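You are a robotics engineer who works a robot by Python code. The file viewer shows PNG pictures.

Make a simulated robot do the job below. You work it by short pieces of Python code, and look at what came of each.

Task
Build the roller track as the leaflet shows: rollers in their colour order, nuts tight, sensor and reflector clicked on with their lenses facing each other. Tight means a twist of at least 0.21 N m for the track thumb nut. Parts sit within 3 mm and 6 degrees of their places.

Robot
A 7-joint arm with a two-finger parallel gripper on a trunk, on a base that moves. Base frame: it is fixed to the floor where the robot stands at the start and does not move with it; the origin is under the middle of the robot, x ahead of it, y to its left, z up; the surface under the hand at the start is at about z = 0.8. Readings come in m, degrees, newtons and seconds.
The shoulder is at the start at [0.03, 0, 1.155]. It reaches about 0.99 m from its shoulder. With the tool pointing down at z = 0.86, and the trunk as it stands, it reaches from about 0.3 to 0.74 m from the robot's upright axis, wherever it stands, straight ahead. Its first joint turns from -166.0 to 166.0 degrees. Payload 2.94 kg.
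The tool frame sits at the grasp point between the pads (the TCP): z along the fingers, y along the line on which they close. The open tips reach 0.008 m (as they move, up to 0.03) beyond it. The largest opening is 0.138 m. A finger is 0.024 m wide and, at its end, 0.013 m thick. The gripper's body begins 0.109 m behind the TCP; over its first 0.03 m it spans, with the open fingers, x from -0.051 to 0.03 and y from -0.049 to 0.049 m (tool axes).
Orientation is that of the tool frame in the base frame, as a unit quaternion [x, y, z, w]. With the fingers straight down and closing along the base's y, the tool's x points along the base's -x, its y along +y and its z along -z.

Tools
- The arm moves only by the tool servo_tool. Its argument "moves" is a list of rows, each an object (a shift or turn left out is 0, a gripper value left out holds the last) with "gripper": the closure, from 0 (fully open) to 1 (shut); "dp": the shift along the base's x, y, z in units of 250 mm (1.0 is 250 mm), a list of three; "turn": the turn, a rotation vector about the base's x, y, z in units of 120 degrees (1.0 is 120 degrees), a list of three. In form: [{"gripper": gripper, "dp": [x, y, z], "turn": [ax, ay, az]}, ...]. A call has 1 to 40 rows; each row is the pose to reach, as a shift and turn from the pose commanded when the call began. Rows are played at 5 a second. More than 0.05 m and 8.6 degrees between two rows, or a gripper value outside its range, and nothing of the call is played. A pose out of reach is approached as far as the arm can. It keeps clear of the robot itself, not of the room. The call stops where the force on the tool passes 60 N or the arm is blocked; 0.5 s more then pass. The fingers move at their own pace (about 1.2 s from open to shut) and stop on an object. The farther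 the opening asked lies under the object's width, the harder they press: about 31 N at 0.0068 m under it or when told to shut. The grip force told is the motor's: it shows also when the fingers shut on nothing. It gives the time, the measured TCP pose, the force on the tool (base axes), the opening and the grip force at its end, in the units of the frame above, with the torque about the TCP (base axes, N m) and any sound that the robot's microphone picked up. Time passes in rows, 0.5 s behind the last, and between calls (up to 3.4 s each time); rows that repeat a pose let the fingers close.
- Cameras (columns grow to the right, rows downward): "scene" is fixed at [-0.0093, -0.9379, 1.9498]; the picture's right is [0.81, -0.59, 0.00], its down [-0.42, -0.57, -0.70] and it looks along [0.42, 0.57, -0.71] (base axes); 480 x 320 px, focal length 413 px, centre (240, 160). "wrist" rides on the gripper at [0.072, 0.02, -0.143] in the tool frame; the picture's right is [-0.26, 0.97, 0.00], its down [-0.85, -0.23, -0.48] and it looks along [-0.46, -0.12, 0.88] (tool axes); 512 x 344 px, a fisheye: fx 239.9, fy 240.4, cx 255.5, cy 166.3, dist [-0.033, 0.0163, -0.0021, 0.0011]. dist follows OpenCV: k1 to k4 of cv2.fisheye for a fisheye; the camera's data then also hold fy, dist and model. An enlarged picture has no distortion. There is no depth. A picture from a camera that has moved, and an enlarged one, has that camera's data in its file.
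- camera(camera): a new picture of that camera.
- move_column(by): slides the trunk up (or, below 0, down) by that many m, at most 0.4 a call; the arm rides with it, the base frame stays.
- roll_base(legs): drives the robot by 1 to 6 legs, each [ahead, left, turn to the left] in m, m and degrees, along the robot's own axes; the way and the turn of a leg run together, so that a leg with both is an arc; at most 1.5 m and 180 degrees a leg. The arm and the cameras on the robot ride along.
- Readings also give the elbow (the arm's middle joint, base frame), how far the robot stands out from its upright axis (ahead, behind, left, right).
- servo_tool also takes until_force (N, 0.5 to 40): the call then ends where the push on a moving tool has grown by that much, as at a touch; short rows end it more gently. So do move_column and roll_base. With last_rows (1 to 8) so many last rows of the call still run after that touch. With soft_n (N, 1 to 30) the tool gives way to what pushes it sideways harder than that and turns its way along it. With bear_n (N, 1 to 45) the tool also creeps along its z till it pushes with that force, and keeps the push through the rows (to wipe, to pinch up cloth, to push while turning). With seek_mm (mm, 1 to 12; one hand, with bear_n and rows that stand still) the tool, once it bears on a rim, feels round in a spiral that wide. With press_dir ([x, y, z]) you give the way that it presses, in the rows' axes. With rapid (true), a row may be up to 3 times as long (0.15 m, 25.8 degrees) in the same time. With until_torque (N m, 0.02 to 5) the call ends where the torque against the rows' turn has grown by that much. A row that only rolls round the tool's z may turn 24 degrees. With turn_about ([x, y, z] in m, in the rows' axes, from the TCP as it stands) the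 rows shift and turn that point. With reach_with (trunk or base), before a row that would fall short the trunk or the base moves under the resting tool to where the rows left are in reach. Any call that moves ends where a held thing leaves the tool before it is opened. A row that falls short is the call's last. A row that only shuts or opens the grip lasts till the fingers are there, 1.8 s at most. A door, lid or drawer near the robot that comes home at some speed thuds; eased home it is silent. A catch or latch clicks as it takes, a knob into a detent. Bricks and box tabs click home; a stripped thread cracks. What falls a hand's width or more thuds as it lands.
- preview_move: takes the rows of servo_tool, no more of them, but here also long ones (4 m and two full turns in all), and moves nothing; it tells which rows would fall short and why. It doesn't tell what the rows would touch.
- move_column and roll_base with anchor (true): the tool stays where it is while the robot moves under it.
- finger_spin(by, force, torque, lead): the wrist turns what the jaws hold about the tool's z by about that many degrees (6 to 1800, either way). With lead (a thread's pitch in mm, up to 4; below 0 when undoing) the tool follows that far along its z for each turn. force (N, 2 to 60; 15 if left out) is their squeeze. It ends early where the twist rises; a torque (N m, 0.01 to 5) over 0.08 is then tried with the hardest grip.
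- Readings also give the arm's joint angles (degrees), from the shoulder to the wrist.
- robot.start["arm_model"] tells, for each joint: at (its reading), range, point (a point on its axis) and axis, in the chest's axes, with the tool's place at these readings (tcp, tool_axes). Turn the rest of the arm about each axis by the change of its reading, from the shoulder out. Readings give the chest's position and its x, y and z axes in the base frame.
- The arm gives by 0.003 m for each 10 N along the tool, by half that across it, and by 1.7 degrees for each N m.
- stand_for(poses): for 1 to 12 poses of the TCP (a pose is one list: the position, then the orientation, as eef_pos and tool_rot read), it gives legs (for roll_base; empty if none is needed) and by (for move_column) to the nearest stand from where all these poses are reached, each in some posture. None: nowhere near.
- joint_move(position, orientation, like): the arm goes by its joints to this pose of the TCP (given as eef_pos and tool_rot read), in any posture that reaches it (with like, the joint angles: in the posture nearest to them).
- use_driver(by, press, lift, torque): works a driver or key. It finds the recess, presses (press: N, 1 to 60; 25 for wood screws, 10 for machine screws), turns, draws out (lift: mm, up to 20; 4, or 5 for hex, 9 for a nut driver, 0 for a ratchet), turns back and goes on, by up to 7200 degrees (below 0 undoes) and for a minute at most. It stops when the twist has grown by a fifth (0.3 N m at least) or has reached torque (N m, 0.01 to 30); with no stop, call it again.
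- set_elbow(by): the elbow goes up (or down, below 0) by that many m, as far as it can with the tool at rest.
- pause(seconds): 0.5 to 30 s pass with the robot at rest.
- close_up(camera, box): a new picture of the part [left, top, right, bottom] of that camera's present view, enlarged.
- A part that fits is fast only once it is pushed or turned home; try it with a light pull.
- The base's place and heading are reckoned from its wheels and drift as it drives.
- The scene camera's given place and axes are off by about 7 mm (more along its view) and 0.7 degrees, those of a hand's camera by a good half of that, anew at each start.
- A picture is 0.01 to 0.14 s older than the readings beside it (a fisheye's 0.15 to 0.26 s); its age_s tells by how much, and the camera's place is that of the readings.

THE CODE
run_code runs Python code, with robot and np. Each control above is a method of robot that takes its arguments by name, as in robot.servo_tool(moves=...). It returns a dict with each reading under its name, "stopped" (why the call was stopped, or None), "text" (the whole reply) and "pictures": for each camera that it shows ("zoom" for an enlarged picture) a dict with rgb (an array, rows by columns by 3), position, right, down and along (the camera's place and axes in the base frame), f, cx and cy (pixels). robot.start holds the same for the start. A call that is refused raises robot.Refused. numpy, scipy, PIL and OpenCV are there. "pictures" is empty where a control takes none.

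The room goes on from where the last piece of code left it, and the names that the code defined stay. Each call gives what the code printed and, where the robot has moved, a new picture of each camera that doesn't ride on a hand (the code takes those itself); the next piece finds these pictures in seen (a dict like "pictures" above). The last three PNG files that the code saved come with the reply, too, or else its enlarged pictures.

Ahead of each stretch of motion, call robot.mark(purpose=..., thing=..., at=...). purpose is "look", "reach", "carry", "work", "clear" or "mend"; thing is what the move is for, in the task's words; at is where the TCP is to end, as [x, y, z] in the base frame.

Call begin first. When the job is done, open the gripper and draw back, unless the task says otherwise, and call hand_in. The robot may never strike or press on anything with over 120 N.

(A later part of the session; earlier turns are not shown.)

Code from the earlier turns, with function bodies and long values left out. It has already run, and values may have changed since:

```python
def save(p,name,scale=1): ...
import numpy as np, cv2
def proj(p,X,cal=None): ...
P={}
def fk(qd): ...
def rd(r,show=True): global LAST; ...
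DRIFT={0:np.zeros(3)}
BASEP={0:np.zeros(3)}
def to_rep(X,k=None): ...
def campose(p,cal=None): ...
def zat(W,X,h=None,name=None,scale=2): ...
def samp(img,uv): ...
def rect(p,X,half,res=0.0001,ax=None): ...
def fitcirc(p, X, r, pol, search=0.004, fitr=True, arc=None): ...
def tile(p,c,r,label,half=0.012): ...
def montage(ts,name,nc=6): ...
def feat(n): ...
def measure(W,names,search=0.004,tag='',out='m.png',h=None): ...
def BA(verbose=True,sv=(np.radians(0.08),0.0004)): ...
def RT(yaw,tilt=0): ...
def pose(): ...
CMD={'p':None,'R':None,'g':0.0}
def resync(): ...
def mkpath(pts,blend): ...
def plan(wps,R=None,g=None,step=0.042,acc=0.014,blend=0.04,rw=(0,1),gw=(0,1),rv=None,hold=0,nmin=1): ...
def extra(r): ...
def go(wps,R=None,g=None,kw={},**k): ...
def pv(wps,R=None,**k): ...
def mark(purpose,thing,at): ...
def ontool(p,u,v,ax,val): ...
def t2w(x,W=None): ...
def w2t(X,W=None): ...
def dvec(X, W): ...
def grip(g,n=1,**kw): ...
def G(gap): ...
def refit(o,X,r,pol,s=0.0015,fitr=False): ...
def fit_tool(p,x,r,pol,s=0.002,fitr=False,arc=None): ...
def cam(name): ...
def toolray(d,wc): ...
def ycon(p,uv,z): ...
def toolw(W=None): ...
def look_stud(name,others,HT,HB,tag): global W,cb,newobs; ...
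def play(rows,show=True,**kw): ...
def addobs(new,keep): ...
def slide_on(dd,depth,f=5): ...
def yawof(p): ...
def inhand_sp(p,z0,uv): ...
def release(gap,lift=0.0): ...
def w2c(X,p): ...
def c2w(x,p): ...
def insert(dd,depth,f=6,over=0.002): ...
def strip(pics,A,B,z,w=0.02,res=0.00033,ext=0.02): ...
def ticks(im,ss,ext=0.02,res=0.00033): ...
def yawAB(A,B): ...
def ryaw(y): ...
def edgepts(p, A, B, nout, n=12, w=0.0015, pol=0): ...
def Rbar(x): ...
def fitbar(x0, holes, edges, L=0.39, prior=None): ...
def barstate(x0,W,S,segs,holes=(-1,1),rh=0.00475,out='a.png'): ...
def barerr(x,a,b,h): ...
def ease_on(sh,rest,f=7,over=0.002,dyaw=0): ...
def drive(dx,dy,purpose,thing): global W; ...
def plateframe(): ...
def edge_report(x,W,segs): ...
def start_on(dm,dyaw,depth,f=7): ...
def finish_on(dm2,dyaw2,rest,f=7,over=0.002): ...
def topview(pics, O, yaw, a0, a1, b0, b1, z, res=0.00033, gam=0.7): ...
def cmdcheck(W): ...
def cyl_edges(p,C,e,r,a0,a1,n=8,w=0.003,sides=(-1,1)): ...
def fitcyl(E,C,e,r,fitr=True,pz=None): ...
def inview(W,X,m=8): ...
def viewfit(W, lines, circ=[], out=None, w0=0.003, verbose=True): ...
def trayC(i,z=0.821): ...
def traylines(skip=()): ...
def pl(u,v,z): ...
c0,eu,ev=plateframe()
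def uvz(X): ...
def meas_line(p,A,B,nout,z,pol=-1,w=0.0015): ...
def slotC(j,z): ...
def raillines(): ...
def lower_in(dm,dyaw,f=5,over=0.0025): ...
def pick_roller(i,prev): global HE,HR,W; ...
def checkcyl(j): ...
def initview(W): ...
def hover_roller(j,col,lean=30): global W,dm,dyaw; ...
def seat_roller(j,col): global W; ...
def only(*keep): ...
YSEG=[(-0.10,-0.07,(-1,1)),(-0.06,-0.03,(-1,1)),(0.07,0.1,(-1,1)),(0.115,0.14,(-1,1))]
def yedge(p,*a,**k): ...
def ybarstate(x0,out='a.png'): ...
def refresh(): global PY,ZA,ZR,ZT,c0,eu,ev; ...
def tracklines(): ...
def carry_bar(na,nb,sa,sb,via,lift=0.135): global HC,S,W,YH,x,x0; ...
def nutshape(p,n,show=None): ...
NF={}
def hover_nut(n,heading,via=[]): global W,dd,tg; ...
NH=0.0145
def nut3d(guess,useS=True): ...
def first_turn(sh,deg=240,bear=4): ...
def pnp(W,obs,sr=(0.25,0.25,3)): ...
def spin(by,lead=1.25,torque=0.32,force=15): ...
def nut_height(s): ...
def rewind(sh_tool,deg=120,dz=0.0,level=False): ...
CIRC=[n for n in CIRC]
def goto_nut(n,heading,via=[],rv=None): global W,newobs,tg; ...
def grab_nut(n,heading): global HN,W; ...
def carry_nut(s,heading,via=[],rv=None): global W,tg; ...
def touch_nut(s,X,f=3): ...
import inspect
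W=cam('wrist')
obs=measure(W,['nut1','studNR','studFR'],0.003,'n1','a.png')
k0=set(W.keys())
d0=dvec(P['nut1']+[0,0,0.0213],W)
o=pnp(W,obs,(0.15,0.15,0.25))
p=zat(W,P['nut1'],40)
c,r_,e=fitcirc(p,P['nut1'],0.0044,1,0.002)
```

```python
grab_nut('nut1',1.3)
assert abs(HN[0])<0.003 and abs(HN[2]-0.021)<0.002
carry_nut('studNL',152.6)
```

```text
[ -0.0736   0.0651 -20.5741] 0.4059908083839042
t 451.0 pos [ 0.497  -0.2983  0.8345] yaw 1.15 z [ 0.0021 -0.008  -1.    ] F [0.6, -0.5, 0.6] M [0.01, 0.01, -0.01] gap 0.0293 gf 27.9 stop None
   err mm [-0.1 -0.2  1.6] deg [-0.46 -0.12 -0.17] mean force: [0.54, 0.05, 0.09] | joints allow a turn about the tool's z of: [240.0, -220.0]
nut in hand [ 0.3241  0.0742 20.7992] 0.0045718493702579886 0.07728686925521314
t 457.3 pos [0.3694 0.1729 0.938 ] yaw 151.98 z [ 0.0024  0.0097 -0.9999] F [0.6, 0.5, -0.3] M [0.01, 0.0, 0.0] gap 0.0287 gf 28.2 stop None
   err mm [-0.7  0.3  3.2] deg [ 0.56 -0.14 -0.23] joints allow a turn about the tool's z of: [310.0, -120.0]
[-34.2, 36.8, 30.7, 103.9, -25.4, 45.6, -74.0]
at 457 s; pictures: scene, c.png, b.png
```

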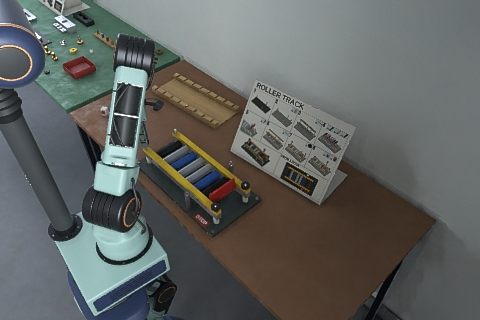

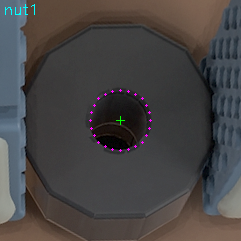

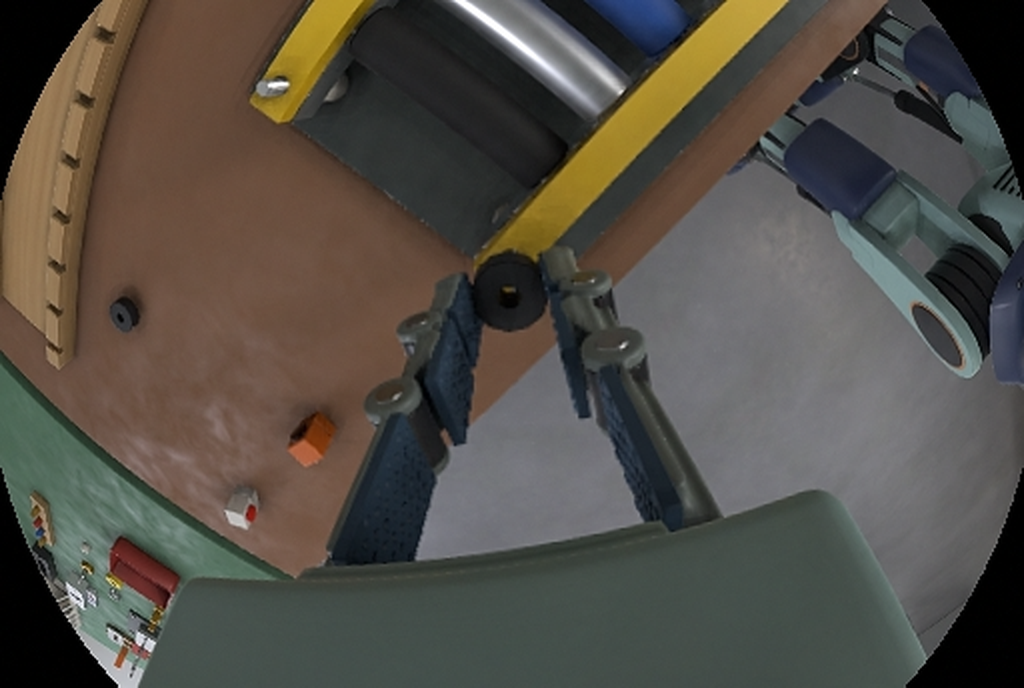

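```python
print(CIRC)
import copy
Wraw=dict(W)
X0=t2w(HN,W); print('raw',(P['studNL']-X0)*1e3)
viewfit(W,[],[c for c in CIRC if c!='studNL'],w0=0.004,out='b.png')
X=nut3d(t2w(HN,W)); print((P['studNL']-X)*1e3); cmdcheck(W)
```

```text
['studNL', 'studNR', 'studFL', 'studFR', 'postN', 'postF', 'boltNL', 'boltNR', 'boltFR', 'boltFL', 'nut0']
raw [  1.5944  -1.1251 -21.8606]
viewfit edges 0 med 0.00 out 0 circ ['studFL', 'boltFL', 'nut0'] [0.04 1.13 0.02] v [-0.01 -0.07  0.06] [ 0.36 -0.51  0.84] sd [0.69 0.27 1.44] False
tri-wrist [ 0.7338 -0.7363  2.7113] [0.1889 0.1889] 0.17103961070136936 0.12061698147608446
[  1.3835  -0.5475 -22.6174]
true-cmd mm [-0.3   0.28  2.11] deg [ 0.72 -0.64 -0.22]
at 457 s; pictures: b.png, a.png
```

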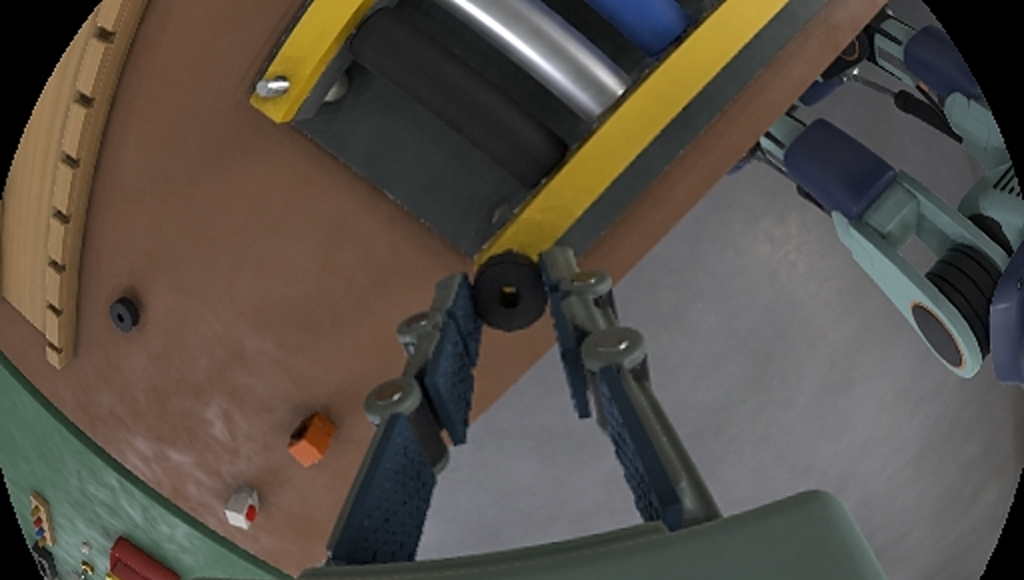

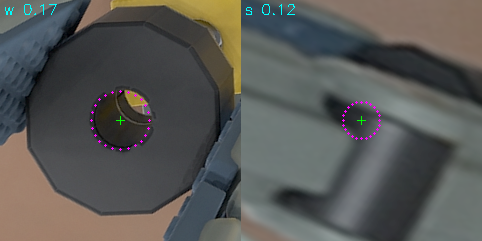

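```python
L=tracklines(); print(len(L)); 
for l in L: print(l)
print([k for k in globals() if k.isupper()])
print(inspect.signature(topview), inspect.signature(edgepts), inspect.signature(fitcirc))
ts=[]
for n in ['studFL','boltNL','boltFL','nut0']:
    try:
        p=zat(W,P[n],30); ts.append(tile(p,P[n],0.003,n,0.018))
    except Exception as e: print(n,e)
montage(ts,'a.png')
```

```text
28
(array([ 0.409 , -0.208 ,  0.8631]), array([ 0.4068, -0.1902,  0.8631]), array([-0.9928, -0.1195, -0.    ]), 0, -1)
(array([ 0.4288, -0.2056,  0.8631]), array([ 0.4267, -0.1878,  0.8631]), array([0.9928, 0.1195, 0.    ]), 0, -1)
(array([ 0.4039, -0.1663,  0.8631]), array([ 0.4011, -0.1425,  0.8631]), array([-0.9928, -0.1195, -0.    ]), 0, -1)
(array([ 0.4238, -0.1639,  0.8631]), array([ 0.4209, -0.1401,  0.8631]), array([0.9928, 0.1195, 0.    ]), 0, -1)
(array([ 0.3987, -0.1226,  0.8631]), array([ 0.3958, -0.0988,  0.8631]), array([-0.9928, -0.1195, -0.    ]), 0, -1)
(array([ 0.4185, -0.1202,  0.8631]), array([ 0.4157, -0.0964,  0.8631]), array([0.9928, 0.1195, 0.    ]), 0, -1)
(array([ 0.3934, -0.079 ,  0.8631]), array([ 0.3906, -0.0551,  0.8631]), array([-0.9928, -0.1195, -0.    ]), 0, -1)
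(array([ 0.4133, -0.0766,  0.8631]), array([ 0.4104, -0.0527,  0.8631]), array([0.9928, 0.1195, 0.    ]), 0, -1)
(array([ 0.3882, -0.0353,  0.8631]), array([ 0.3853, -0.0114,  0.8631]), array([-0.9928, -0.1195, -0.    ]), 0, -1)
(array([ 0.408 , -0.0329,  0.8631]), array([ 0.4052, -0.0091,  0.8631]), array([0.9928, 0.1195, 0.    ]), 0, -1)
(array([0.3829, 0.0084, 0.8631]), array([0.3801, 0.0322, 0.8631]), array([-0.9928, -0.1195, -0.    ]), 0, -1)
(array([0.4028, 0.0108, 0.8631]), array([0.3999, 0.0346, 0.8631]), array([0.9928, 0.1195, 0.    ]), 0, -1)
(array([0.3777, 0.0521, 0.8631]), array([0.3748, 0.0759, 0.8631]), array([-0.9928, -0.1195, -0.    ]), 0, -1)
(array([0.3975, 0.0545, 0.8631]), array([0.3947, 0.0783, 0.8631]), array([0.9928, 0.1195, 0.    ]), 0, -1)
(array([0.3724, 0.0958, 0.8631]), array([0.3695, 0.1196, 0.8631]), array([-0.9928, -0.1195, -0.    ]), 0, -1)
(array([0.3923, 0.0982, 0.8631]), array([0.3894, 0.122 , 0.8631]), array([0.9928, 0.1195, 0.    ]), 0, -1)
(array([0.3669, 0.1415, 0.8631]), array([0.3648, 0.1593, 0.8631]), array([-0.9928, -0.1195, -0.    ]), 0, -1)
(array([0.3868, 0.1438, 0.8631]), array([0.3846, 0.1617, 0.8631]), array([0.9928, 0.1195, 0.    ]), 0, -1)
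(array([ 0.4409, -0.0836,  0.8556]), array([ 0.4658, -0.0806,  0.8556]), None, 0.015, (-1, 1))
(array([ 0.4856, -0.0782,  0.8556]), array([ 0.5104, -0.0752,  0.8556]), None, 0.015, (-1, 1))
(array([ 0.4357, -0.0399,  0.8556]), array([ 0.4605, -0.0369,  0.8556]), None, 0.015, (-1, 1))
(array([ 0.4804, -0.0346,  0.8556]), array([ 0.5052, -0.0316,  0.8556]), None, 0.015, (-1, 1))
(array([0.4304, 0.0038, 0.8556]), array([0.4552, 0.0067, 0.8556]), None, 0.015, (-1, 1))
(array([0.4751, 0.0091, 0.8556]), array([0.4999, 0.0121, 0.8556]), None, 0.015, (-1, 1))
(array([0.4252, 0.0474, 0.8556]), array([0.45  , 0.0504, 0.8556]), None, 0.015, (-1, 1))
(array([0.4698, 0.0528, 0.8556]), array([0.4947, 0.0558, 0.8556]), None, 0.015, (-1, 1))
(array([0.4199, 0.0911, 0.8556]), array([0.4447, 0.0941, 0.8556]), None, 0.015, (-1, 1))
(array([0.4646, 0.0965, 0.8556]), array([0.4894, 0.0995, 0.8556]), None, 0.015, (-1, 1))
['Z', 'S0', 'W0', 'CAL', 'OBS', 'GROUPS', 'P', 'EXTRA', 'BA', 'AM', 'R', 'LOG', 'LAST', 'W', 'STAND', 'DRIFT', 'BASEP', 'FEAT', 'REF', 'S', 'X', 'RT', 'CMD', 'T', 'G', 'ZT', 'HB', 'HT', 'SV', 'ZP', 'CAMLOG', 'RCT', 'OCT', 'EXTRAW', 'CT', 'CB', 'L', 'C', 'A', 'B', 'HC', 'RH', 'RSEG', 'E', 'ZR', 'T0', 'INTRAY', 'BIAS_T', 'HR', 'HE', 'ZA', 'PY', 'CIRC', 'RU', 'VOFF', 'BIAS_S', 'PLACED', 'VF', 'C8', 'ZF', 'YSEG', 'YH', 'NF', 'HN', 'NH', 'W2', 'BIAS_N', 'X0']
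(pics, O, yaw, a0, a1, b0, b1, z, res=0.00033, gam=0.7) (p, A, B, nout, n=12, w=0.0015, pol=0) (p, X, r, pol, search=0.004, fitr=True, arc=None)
at 457 s; pictures: a.png
```

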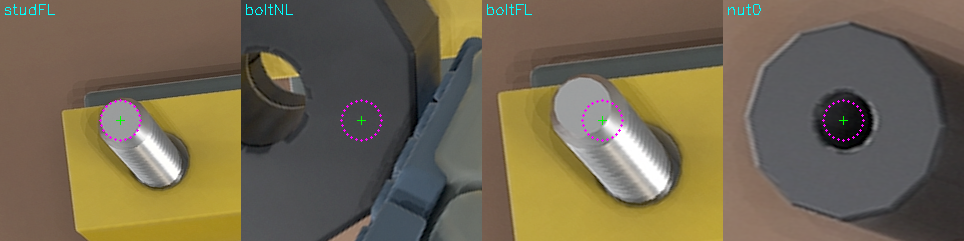

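```python
print(YH,YSEG,NF,NH)
W=cam('wrist')
pz=[zat(W,np.r_[P['studNL'][:2]-ev[:2]*0.06,0.8766],80), zat(W,np.r_[P['studFL'][:2]-ev[:2]*0.03,0.8766],80)]
def barlines(side,vs,hw=0.010,z=0.8766):
    a=P['stud'+side+'L'].copy(); b=P['stud'+side+'R'].copy(); a[2]=b[2]=z
    d=(b-a)/np.linalg.norm(b-a); n=np.array([-d[1],d[0],0])
    out=[]
    for s0,s1 in vs:
        for sg in (-1,1): out.append((a+d*s0+n*sg*hw,a+d*s1+n*sg*hw,n*sg,0,0))
    return out
ims=[]
from PIL import Image, ImageDraw
for p,side in zip(pz,'NF'):
    im=Image.fromarray(p['rgb']); dr=ImageDraw.Draw(im)
    for A_,B_,*_ in barlines(side,[(0.02,0.04),(0.06,0.08),(0.1,0.12)]):
        dr.line([tuple(proj(p,A_)),tuple(proj(p,B_))],fill=(255,0,255),width=1)
    ims.append(np.array(im))
montage(ims,'a.png')
```

```text
0.013 [(-0.1, -0.07, (-1, 1)), (-0.06, -0.03, (-1, 1)), (0.07, 0.1, (-1, 1)), (0.115, 0.14, (-1, 1))] {'nut0': np.float64(12.38325252163909), 'nut1': np.float64(1.3531418293182718), 'nut2': np.float64(17.103534362476843), 'nut3': np.float64(17.149918608196693)} 0.0145
at 457 s; pictures: a.png
```

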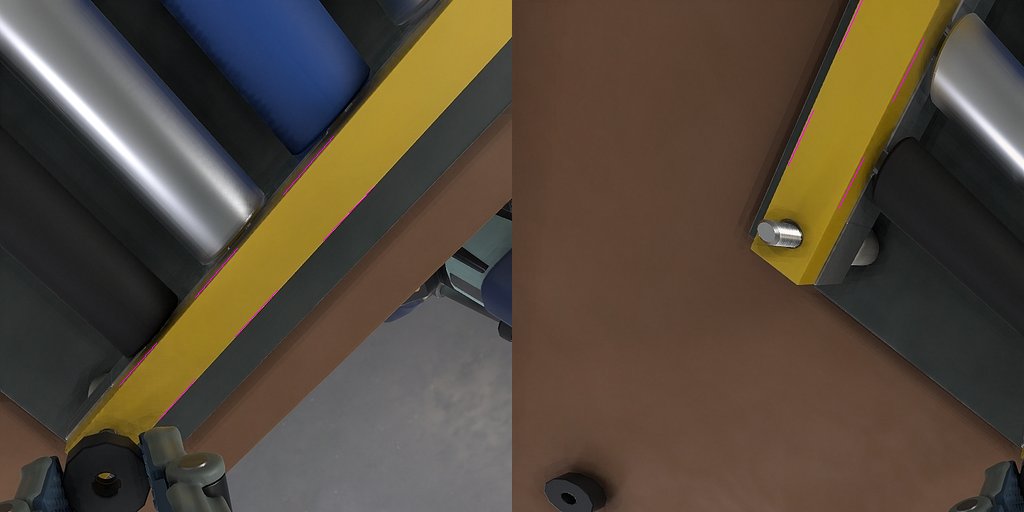

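```python
W=cam('wrist')
bl=barlines('N',[(0.02,0.04),(0.06,0.08),(0.1,0.12)])
fl=[l for l in barlines('F',[(0.02,0.04),(0.06,0.08)]) if l[2][0]>0]
lines=[(a,b,n,0,-1) for a,b,n,_,_ in bl+fl]+L[-6:]
viewfit(W,lines,['studFL','nut0'],w0=0.003,out='b.png')
p=zat(W,t2w(HN,W),40); c,r_,e=fit_tool(p,HN,0.0044,1,0.002,True); print(w2t(c,p)*1e3,r_,e)
X=t2w(HN,W); print((P['studNL']-X)*1e3); cmdcheck(W)
```

```text
viewfit edges 34 med 0.21 out 0 circ ['studFL', 'nut0'] [0.9  0.05] v [ 0.18 -0.    0.12] [ 0.84 -1.95  0.16] sd [0.52 0.52 0.38] True
[ 0.0495  0.175  20.797 ] 0.004382269415044383 0.16602708614521583
[  0.8588   0.4132 -22.1962]
true-cmd mm [-0.07 -0.74  1.69] deg [ 0.92 -0.56 -0.16]
at 457 s; pictures: b.png
```

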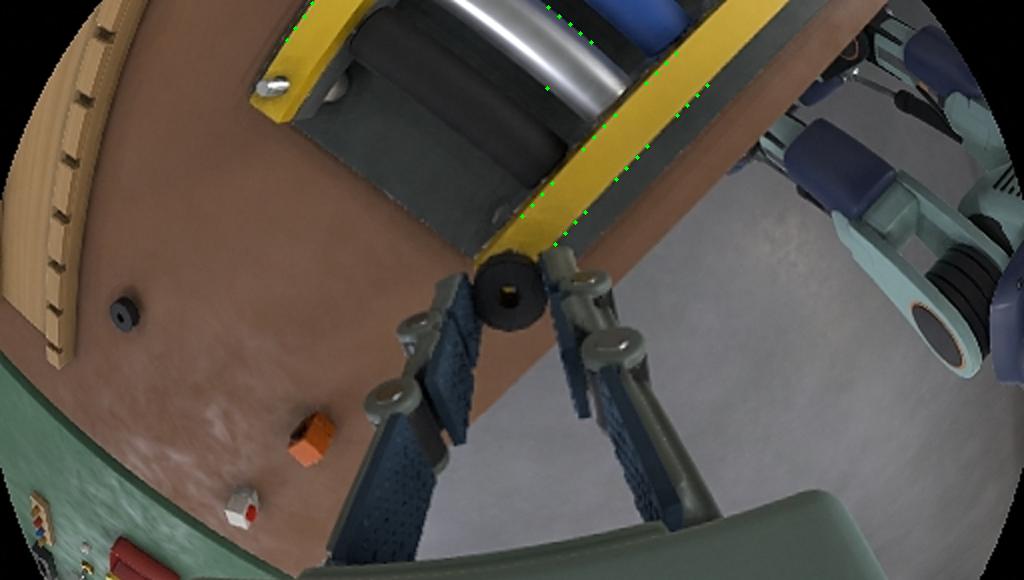

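```python
X=P['studNL']-np.array([1.15,-0.15,-22.3])*1e-3
d=touch_nut('studNL',X)
W=cam('wrist'); viewfit(W,[],['studFL','nut0'],w0=0.004); nut_height('studNL'); print(w2t(P['studNL'],W)*1e3)
```

```text
t 459.1 pos [0.3714 0.1729 0.9185] yaw 151.98 z [ 0.0034  0.0053 -1.    ] F [0.4, 1.2, 0.0] M [0.02, -0.03, -0.06] gap 0.0287 gf 27.9 stop stopped in row 5: the force on the tool changed by as much as was asked; the commanded pose now lies on the row's line, as far along as the tool got
    joints allow a turn about the tool's z of: [310.0, -120.0] | 
in by 0.0085
viewfit edges 0 med 0.00 out 0 circ ['studFL', 'nut0'] [0. 0.] v [ 0.02 -0.    0.01] [-0.65 -0.14 -0.42] sd [0.55 0.25 0.89] False
nut top - stud top (mm) [4.17 4.44]
[ 0.2045  0.24   25.1622]
at 459 s; pictures: scene, a.png
```

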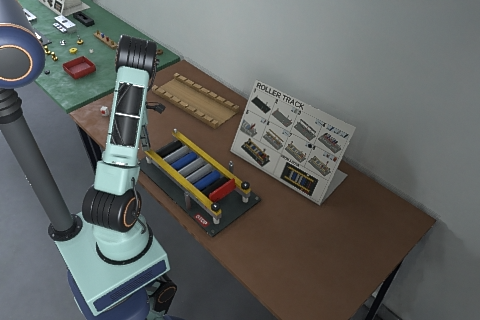

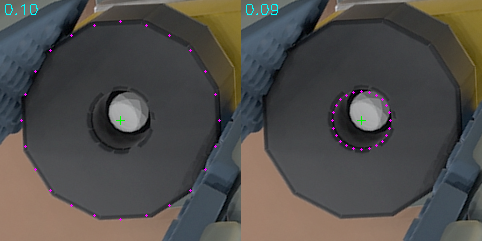

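```python
mark('work','thumb nut',CMD['p']-[0,0,0.006])
r=first_turn(np.array([0,0]))
W=cam('wrist'); save(W,'b.png',2)
viewfit(W,[],CIRC); nut_height('studNL'); cmdcheck(W); print(w2t(P['studNL'],W)*1e3, CMD)
```

```text
t 462.6 pos [0.3737 0.1716 0.9179] yaw -87.89 z [-0.0057  0.0027 -1.    ] F [1.5, -1.7, 2.7] M [-0.05, -0.04, 0.04] gap 0.0275 gf 25.1 stop None
joints allow a turn about the tool's z of: [70.0, -360.0] [-77.7, 38.5, -26.8, 103.1, 24.1, 44.2, 126.5]
sank 0.0006
viewfit edges 0 med 0.00 out 0 circ ['studNL', 'boltNL'] [0.04 1.66] v [-0.04  0.02  0.03] [ 0.31 -0.76 -0.32] sd [0.49 0.69 1.26] False
nut top - stud top (mm) [2.99 4.02]
true-cmd mm [-0.36  0.38 -0.66] deg [ 0.13  0.41 -0.36]
[-0.023   0.3309 23.7604] {'p': array([0.3716, 0.172 , 0.9179]), 'R': Rotation.from_matrix(array([[-0.0386,  0.9993,  0.    ],
                            [ 0.9993,  0.0386, -0.    ],
                            [-0.    ,  0.    , -1.    ]])), 'g': 0.8628158844765343}
at 463 s; pictures: scene, b.png, a.png
```

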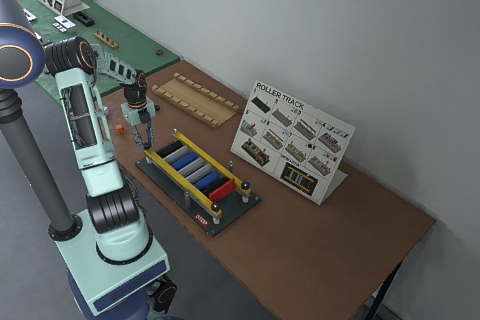

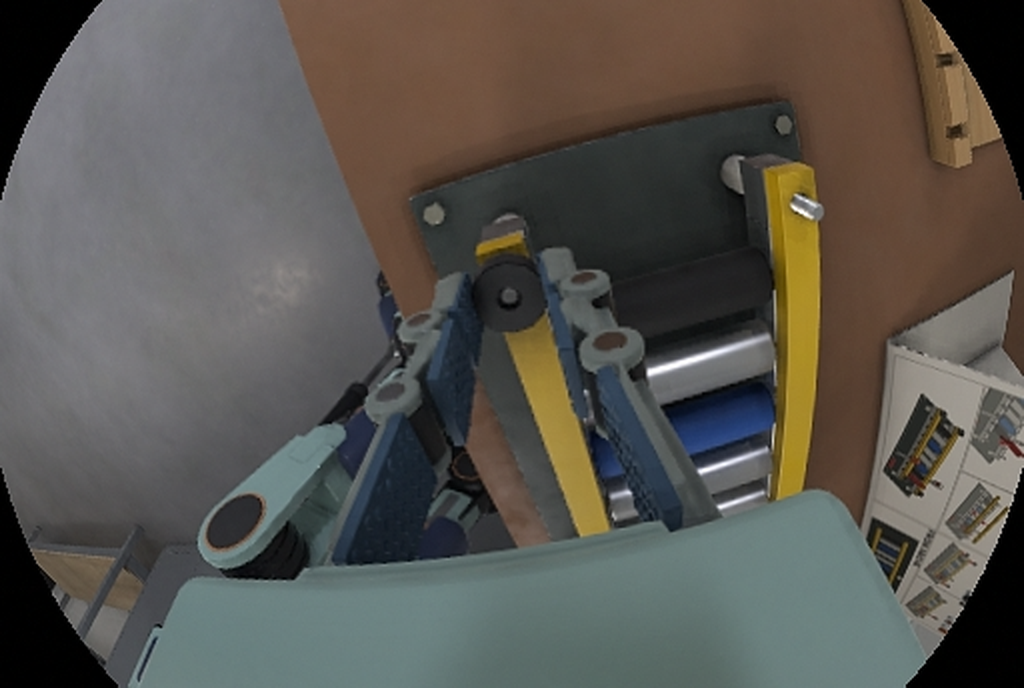

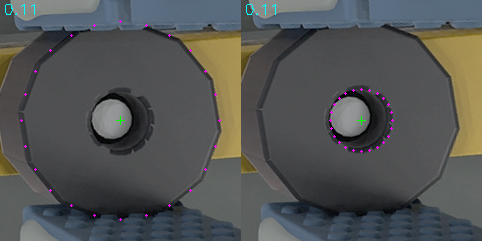

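```python
r=spin(1800,lead=1.1,torque=0.32)
W=cam('wrist'); save(W,'b.png',2); viewfit(W,[],CIRC); nut_height('studNL')
```

```text
t 526.1 pos [0.3726 0.1712 0.9144] yaw -138.78 z [ 0.004   0.0122 -0.9999] F [0.6, 0.5, 0.3] M [0.01, -0.01, 0.02] gap 0.0421 gf 0.0 stop None
mean force: [0.18, 0.09, 0.11] | fingers rolled: 1130.0 | strokes: 7 [-82.2, 40.0, -32.6, 104.0, 30.2, 44.2, 172.7]
sank 0.0035
viewfit edges 0 med 0.00 out 0 circ ['studNL', 'postN', 'boltNL', 'boltNR'] [0.44 0.08 0.09 0.06] v [ 0.04 -0.01  0.04] [-0.61  0.54 -0.44] sd [0.44 0.28 0.48] True
nut top - stud top (mm) [-2.67 -1.11]
at 526 s; pictures: scene, b.png, a.png
```

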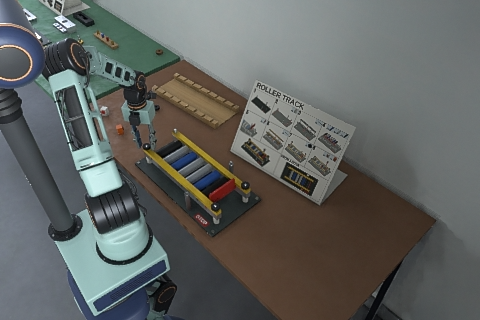

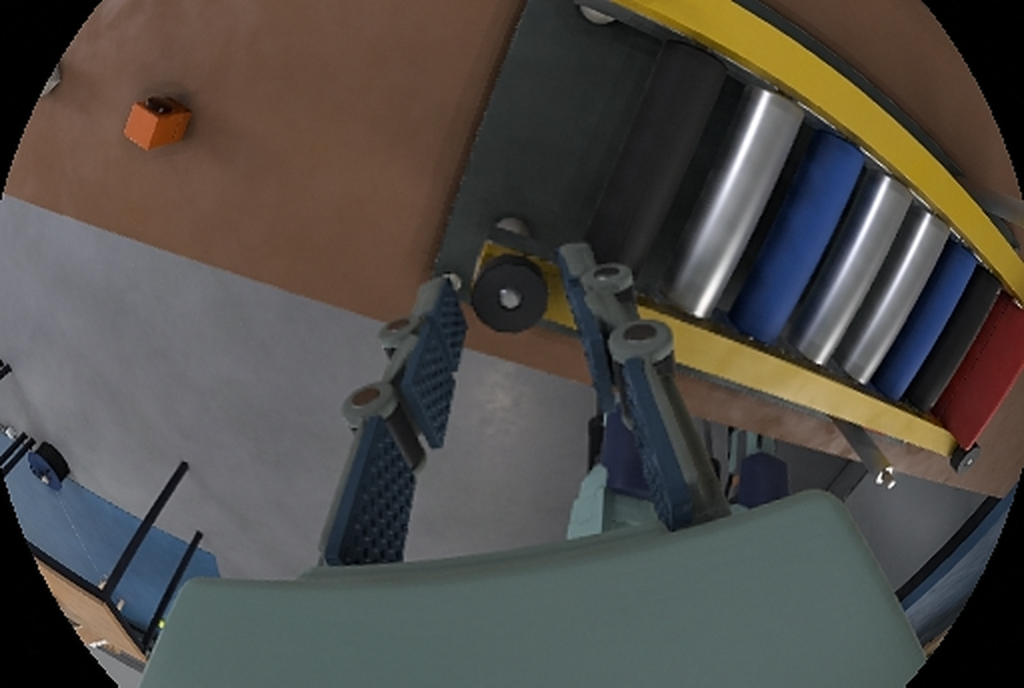

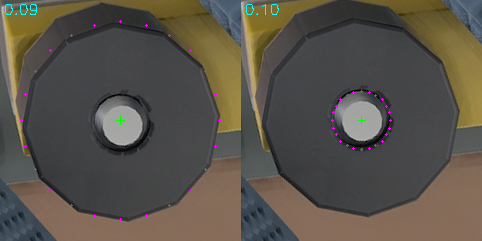

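```python
h=w2t(P['studNL'],W); print(h*1e3); cmdcheck(W)
rewind(np.clip(h[:2],-0.001,0.001),130,dz=0.0,level=True)
r=spin(720,lead=1.1,torque=0.32)
W=cam('wrist'); save(W,'b.png',2); viewfit(W,[],CIRC); nut_height('studNL')
```

```text
[-1.0577 -0.0283 20.6531]
true-cmd mm [ 0.1   1.17 -0.26] deg [ 0.18  0.2  -0.05]
t 528.0 pos [0.3703 0.171  0.9147] yaw -8.37 z [ 0.0081  0.0014 -1.    ] F [0.0, -0.2, 0.2] M [0.02, -0.02, 0.01] gap 0.0379 gf 0.0 stop None
   err mm [-1.   0.   0.3] deg [ 0.08 -0.47  0.41] joints allow a turn about the tool's z of: [150.0, -280.0]
t 542.4 pos [0.3731 0.1716 0.9138] yaw -65.09 z [ 0.0017 -0.0011 -1.    ] F [0.7, -0.8, 0.8] M [0.01, -0.03, -0.01] gap 0.0421 gf 0.2 stop the twist at the wrist rose to the torque asked for
mean force: [-0.03, -0.06, 0.19] | fingers rolled: 99.0 | strokes: 3 | stopped: the twist at the wrist rose to the torque asked for [-71.3, 37.2, -17.8, 103.3, 15.9, 41.9, 110.2]
sank 0.0009
viewfit edges 0 med 0.00 out 0 circ ['studNL', 'studFL', 'boltNL', 'boltFL'] [0.04 0.08 0.07 0.09] v [-0.   -0.02  0.14] [-1.39 -0.31 -1.35] sd [0.38 0.4  0.31] True
nut top - stud top (mm) [-2.24 -0.56]
at 542 s; pictures: scene, b.png, a.png
```

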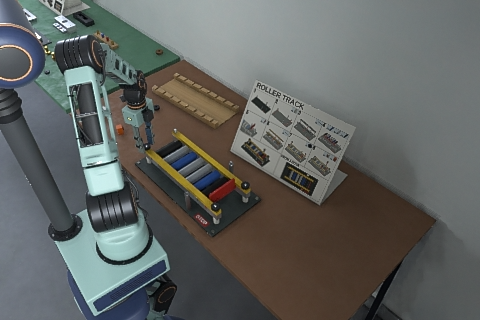

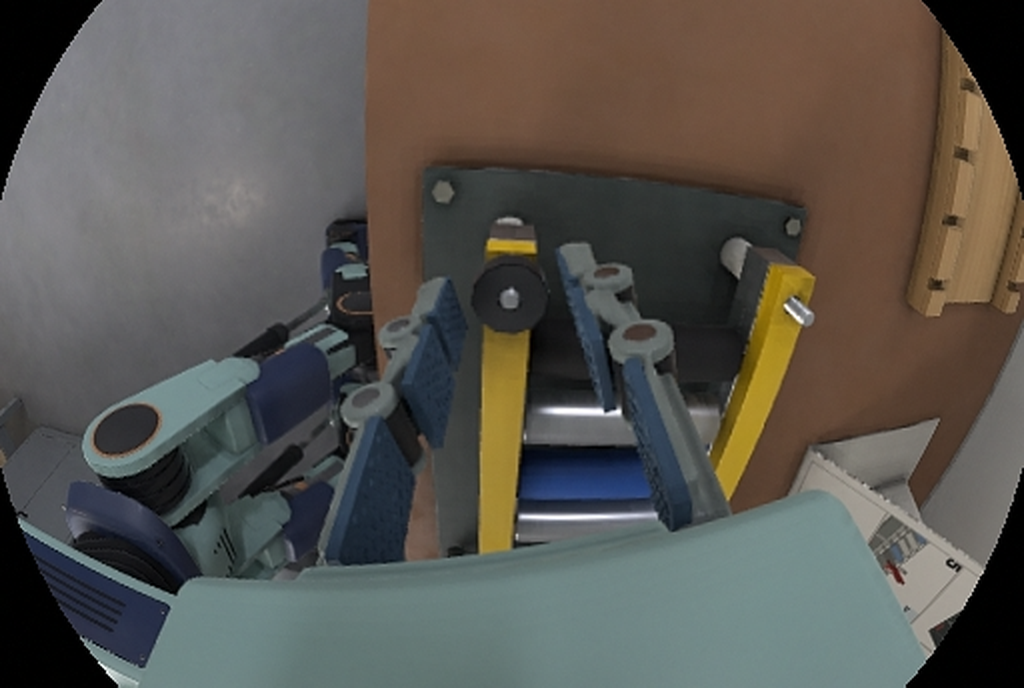

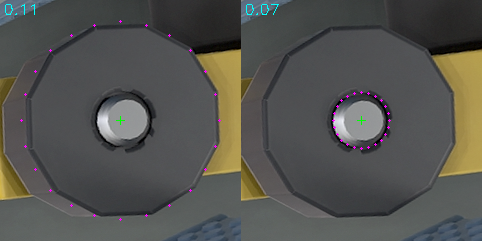

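```python
print(BASEP, DRIFT)
print({k:np.round(v,4) for k,v in P.items()})
```

```text
{0: array([0., 0., 0.]), 1: array([0.078, 0.297, 0.   ]), 2: array([ 0.0773, -0.1053,  0.    ]), 3: array([0.0734, 0.2463, 0.    ]), 4: array([ 0.0771, -0.2462,  0.    ])} {0: array([ 0., -0.,  0.]), 1: array([-0.0015,  0.0001,  0.0031]), 2: array([ 0.0028, -0.0031,  0.0049]), 3: array([ 0.0013, -0.0022,  0.0069]), 4: array([ 0.004 , -0.0028,  0.0068])}
{'boltFL': array([0.539 , 0.2145, 0.8111]), 'boltFR': array([ 0.5908, -0.2187,  0.8111]), 'boltNL': array([0.3342, 0.19  , 0.8112]), 'boltNR': array([ 0.3861, -0.2432,  0.8112]), 'lab1': array([ 0.3753, -0.2114,  0.8071]), 'lab2': array([ 0.3971, -0.2084,  0.8071]), 'nut0': array([0.5534, 0.4547, 0.8125]), 'nut1': array([ 0.5015, -0.2981,  0.8125]), 'nut2': array([ 0.6148, -0.3479,  0.8124]), 'nut3': array([ 0.4244, -0.3558,  0.8124]), 'postF': array([ 0.5724, -0.0899,  0.8991]), 'postN': array([ 0.3735, -0.1137,  0.8991]), 'railLa': array([0.3946, 0.6278, 0.823 ]), 'railLb': array([0.783 , 0.6693, 0.823 ]), 'railRa': array([ 0.4969, -0.4561,  0.823 ]), 'railRb': array([ 0.8851, -0.4089,  0.823 ]), 'sp1': array([0.523 , 0.3545, 0.8272]), 'sp2': array([0.5259, 0.5593, 0.8272]), 'sp3': array([0.8645, 0.3868, 0.8273]), 'sp4': array([0.8276, 0.1344, 0.8273]), 'studFL': array([0.5056, 0.1874, 0.8934]), 'studFR': array([ 0.5523, -0.2001,  0.8935]), 'studNL': array([0.3726, 0.1716, 0.8935]), 'studNR': array([ 0.4191, -0.216 ,  0.8935]), 'trayFR': array([0.8397, 0.222 , 0.8241]), 'trayNR': array([0.6891, 0.1889, 0.8241]), 'y1a': array([0.5742, 0.3253, 0.8111]), 'y1b': array([ 0.6448, -0.0584,  0.811 ]), 'y2a': array([ 0.5121, -0.5476,  0.8111]), 'y2b': array([ 0.9002, -0.5013,  0.8111])}
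at 542 s; pictures: none, as the robot has not moved
```

```python
mark('clear','thumb nut',np.r_[CMD['p'][:2],0.975])
go([np.r_[CMD['p'][:2],0.975]],RT(ryaw(-10)),rw=(0.15,1),g=G(0.046))
drive(0,0.345,'reach','thumb nut')
save(W,'b.png',2); print(LAST['joint angles'])
```

```text
t 545.2 pos [0.3709 0.1708 0.9749] yaw -10.10 z [ 0.0043  0.0036 -1.    ] F [-0.2, 0.1, -0.8] M [0.01, 0.0, 0.03] gap 0.0459 gf 0.0 stop None
   err mm [-1.3 -0.5 -0.1] deg [ 0.21 -0.25  0.29] joints allow a turn about the tool's z of: [150.0, -290.0]
t 548.6 pos [0.3697 0.5086 0.976 ] yaw -10.44 z [ 0.0042  0.0016 -1.    ] F [0.2, 0.2, 0.4] M [0.01, -0.01, 0.03] gap 0.0459 gf 0.0 stop None
 [0.0767, 0.0931, -0.1] [0.0776, 0.0908, 1.1575] [[1.0, 0.0028, 0.0], [-0.0028, 1.0, -0.0001], [0.0, 0.0001, 1.0]]
[-62.3, 29.7, -6.1, 101.8, 4.1, 48.5, 64.7]
at 549 s; pictures: scene, b.png
```

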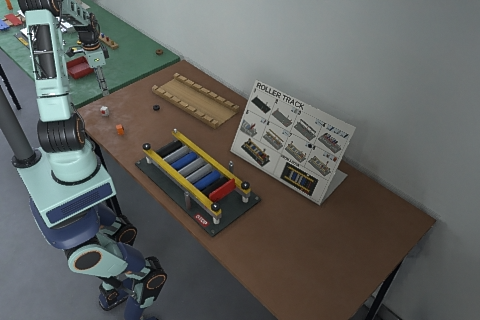

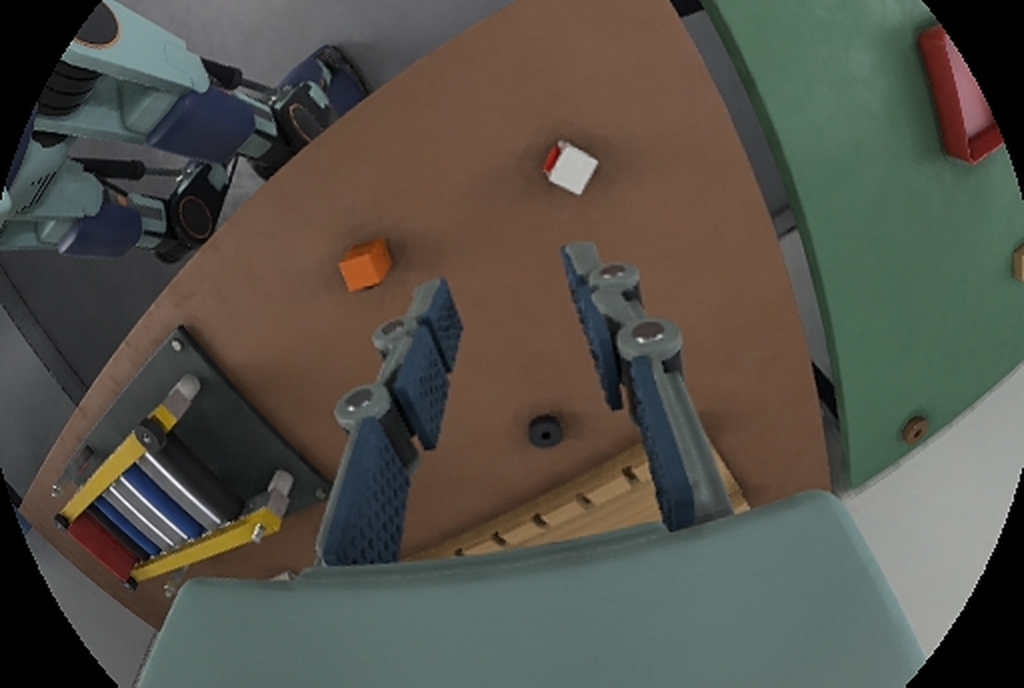

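```python
new=measure(W,['nut0','studFL','studNL','boltNL','boltFL','postN'],0.008,'s5a','a.png')
S=cam('scene')
SZ={}
SZ['w5_sens']=zat(W,np.array([0.358,0.402,0.82]),43); SZ['w5_refl']=zat(W,np.array([0.356,0.554,0.82]),43)
SZ['s5_sens']=zat(S,np.array([0.358,0.402,0.82]),20); SZ['s5_refl']=zat(S,np.array([0.356,0.554,0.82]),20)
montage([SZ['w5_sens']['rgb'],SZ['w5_refl']['rgb']],'b.png'); montage([SZ['s5_sens']['rgb'],SZ['s5_refl']['rgb']],'c.png')
```

```text
nut0 d [ 0.99 -1.35] r 4.33 e 0.04
studFL d [ 0.71 -2.59] r 2.97 e 0.08
studNL d [-0.13 -2.51] r 3.02 e 0.04
boltNL d [-0.58 -1.78] r 5.26 e 0.12
boltFL d [ 0.3  -2.05] r 5.51 e 0.17
postN d [-3.25 -0.35] r 1.96 e 0.26
at 549 s; pictures: a.png, b.png, c.png
```

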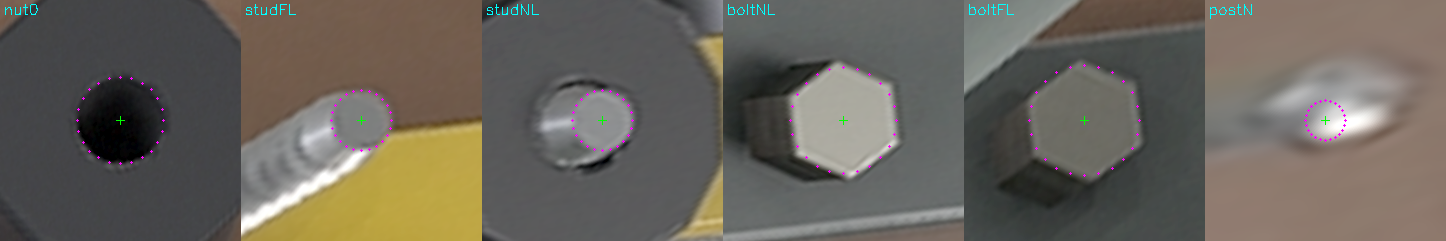

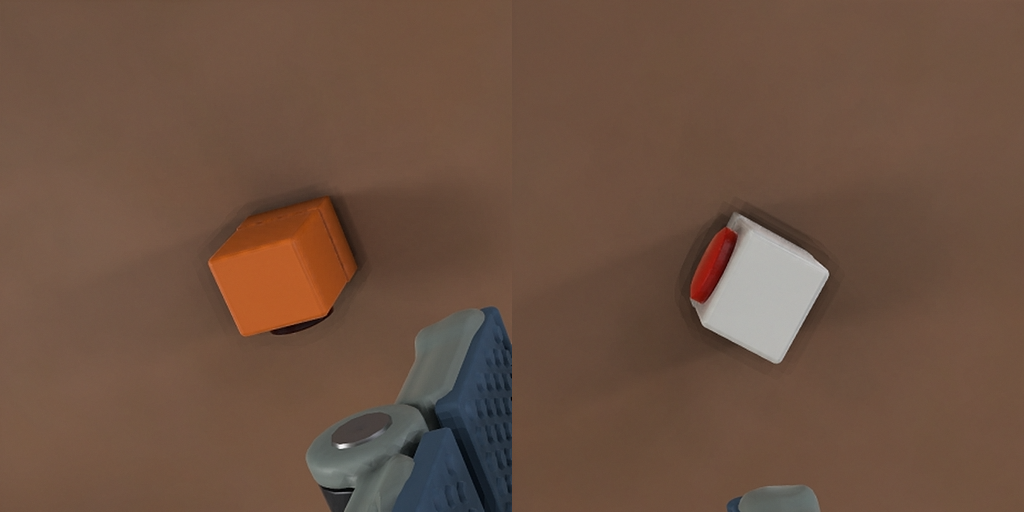

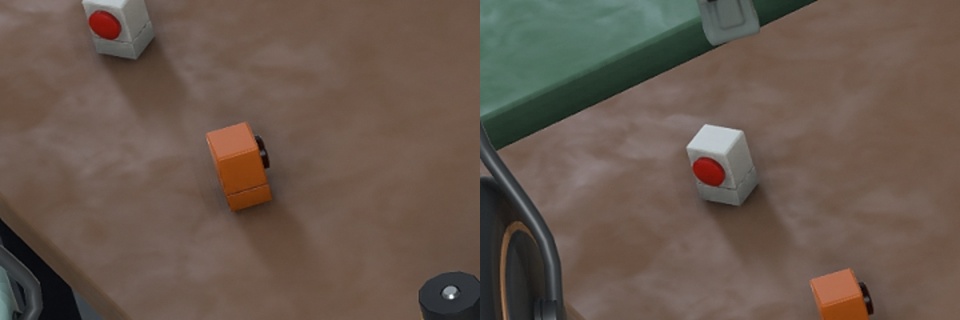

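```python
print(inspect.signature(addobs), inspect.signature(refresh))
addobs(new,['nut0','studFL','studNL','boltNL','boltFL']); refresh()
print(DRIFT); W5=cam('wrist'); cmdcheck(W5)
print({k:np.round(P[k],4) for k in ['nut0','studFL','studNL','postN','postF']})
```

```text
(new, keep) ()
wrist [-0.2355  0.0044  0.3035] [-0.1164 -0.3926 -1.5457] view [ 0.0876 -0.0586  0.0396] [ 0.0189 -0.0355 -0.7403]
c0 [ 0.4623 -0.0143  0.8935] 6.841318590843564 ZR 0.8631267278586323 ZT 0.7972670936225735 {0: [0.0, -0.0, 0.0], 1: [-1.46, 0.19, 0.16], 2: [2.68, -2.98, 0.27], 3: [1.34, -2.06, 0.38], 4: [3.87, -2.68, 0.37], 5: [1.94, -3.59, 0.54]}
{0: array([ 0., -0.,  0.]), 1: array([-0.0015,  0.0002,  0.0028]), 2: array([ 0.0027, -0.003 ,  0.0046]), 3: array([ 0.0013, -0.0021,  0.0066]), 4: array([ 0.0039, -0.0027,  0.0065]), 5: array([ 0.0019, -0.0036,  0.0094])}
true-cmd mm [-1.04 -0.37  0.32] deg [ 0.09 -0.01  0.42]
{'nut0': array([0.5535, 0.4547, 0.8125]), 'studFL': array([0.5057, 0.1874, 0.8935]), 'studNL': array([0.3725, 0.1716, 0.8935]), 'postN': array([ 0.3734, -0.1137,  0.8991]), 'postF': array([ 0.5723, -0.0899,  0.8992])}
at 549 s; pictures: none, as the robot has not moved
```

```python
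CMD['R']=CMD['R']
Rn=RT(ryaw(42.4)); tg=to_rep(P['nut0']+[0,0,0.041])
wps=[tg+[0,0,0.08],tg]; kw_=dict(rw=(0.0,0.85),blend=0.06,g=G(0.046),hold=1)
r=robot.preview_move(moves=plan(wps,Rn,**kw_)); assert 'every row' in r['text'],r['text']
mark('reach','thumb nut',tg-[0,0,0.02])
go(wps,Rn,**kw_); print(LAST['joint angles'])
W=cam('wrist'); save(W,'b.png',2)
obs=measure(W,['nut0'],0.004,'n0','a.png')
```

```text
t 551.0 pos [0.5543 0.4532 0.8548] yaw 42.31 z [-0.0003  0.0063 -1.    ] F [-0.6, 0.5, -0.5] M [0.01, -0.01, -0.01] gap 0.0459 gf 0.1 stop None
   err mm [-0.7 -0.6  1.3] deg [0.36 0.02 0.45] joints allow a turn about the tool's z of: [210.0, -200.0]
[-35.4, 52.4, 5.0, 82.9, -5.2, 44.7, 0.0]
nut0 d [-1.2  -3.07] r 4.36 e 0.03
at 551 s; pictures: scene, b.png, a.png
```

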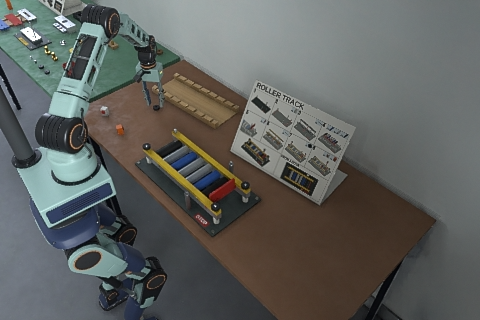

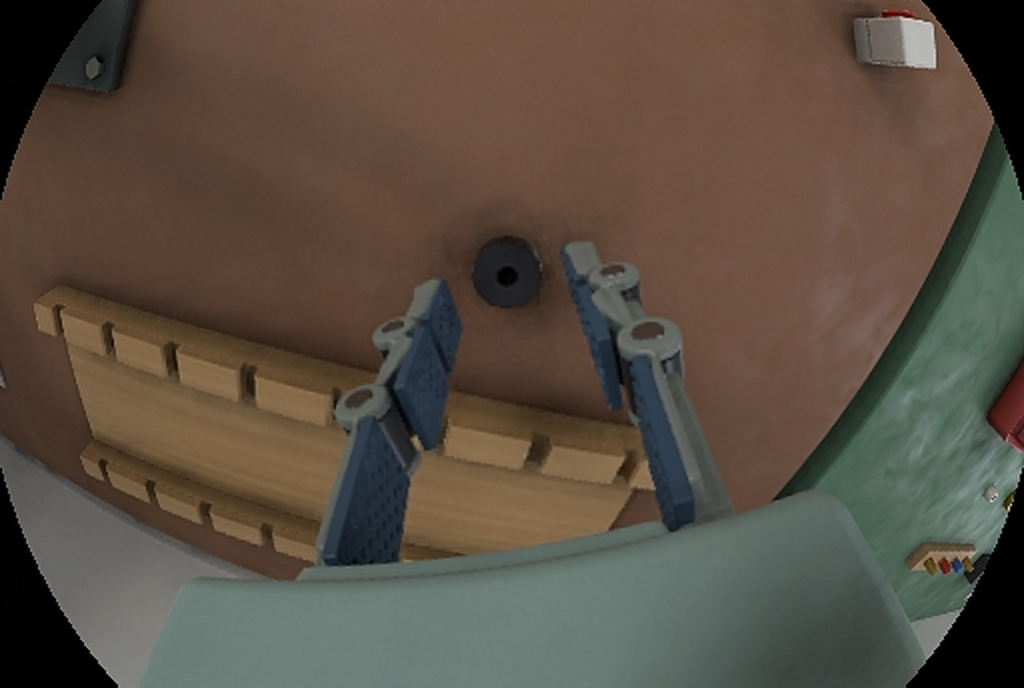

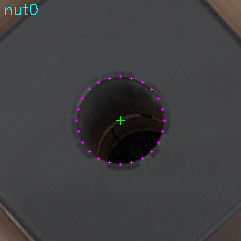

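```python
obs=measure(W,['nut0','boltFL'],0.005,'n0','a.png')
pnp(W,obs,(0.15,0.15,0.25)); print(dvec(P['nut0']+[0,0,0.0213],W)*1e3,yawof(W)); cmdcheck(W)
p=zat(W,P['nut0'],40); o=campose(p)[1]; az=np.degrees(np.arctan2(*(P['nut0']-o)[[1,0]]))
c,r_,e=fitcirc(p,P['nut0'],0.0148,0,0.003,False,(az-60,az+60)); print((c-P['nut0'])*1e3,e)
SZ['w6_refl']=zat(W,np.array([0.356,0.554,0.82]),43)
montage([tile(p,P['nut0'],0.0148,'n',0.02)],'c.png'); save(SZ['w6_refl'],'b.png')
```

```text
nut0 d [-1.2  -3.07] r 4.36 e 0.03
boltFL d [-0.97 -1.96] r 5.40 e 0.14
pnp [-0.   -0.01 -0.04] [0.85 2.94 0.85] [0.01 0.01]
[  0.1527  -0.4505 -21.2578] 42.73560278709174
true-cmd mm [-0.15  0.45  1.56] deg [ 0.09 -0.04  0.34]
[-0.3554 -0.6131  0.    ] 0.12735260520648686
at 551 s; pictures: a.png, c.png, b.png
```

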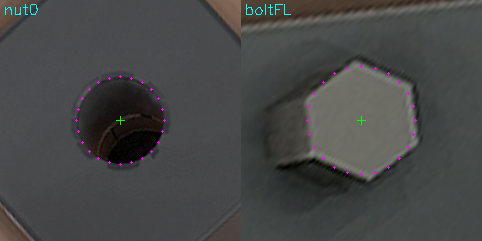

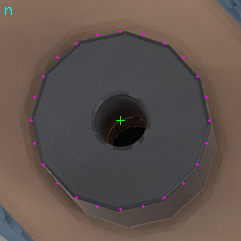

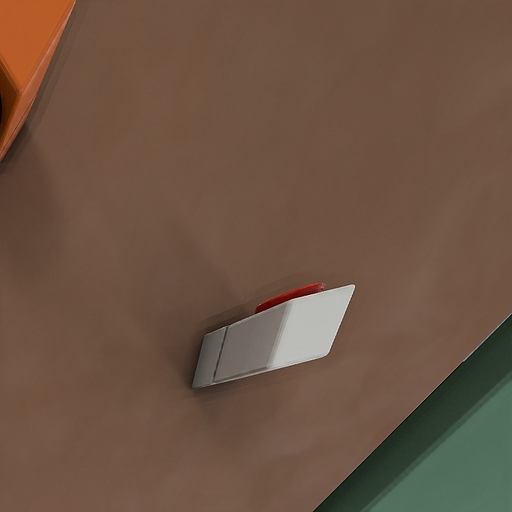

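```python
grab_nut('nut0',42.4)
assert abs(HN[0])<0.003 and abs(HN[2]-0.021)<0.002
BIAS_N=np.array([0.0003,0,0])
carry_nut('studFL',107)
```

```text
[  0.1527  -0.4505 -21.2578] -0.3356027870917444
t 553.0 pos [0.5561 0.4524 0.8334] yaw 41.73 z [-0.001   0.0082 -1.    ] F [-0.5, -0.2, 0.1] M [0.01, 0.02, 0.01] gap 0.0287 gf 28.5 stop None
   err mm [ 1.  -0.9  1.2] deg [0.47 0.06 0.21] mean force: [0.02, -0.11, -0.15] | joints allow a turn about the tool's z of: [210.0, -200.0]
nut in hand [-0.4036  0.1876 20.801 ] 0.004394648290392795 0.04148050568716342
t 556.2 pos [0.5036 0.1877 0.935 ] yaw 106.83 z [-0.0068 -0.0024 -1.    ] F [0.3, 0.1, 0.2] M [0.02, -0.01, -0.01] gap 0.0287 gf 28.0 stop None
   err mm [-1.6  1.1  0.2] deg [-0.14  0.39  0.37] joints allow a turn about the tool's z of: [320.0, -130.0]
[3.2, 25.6, 19.5, 119.8, -13.8, 37.2, -81.0]
at 556 s; pictures: scene, c.png, b.png
```

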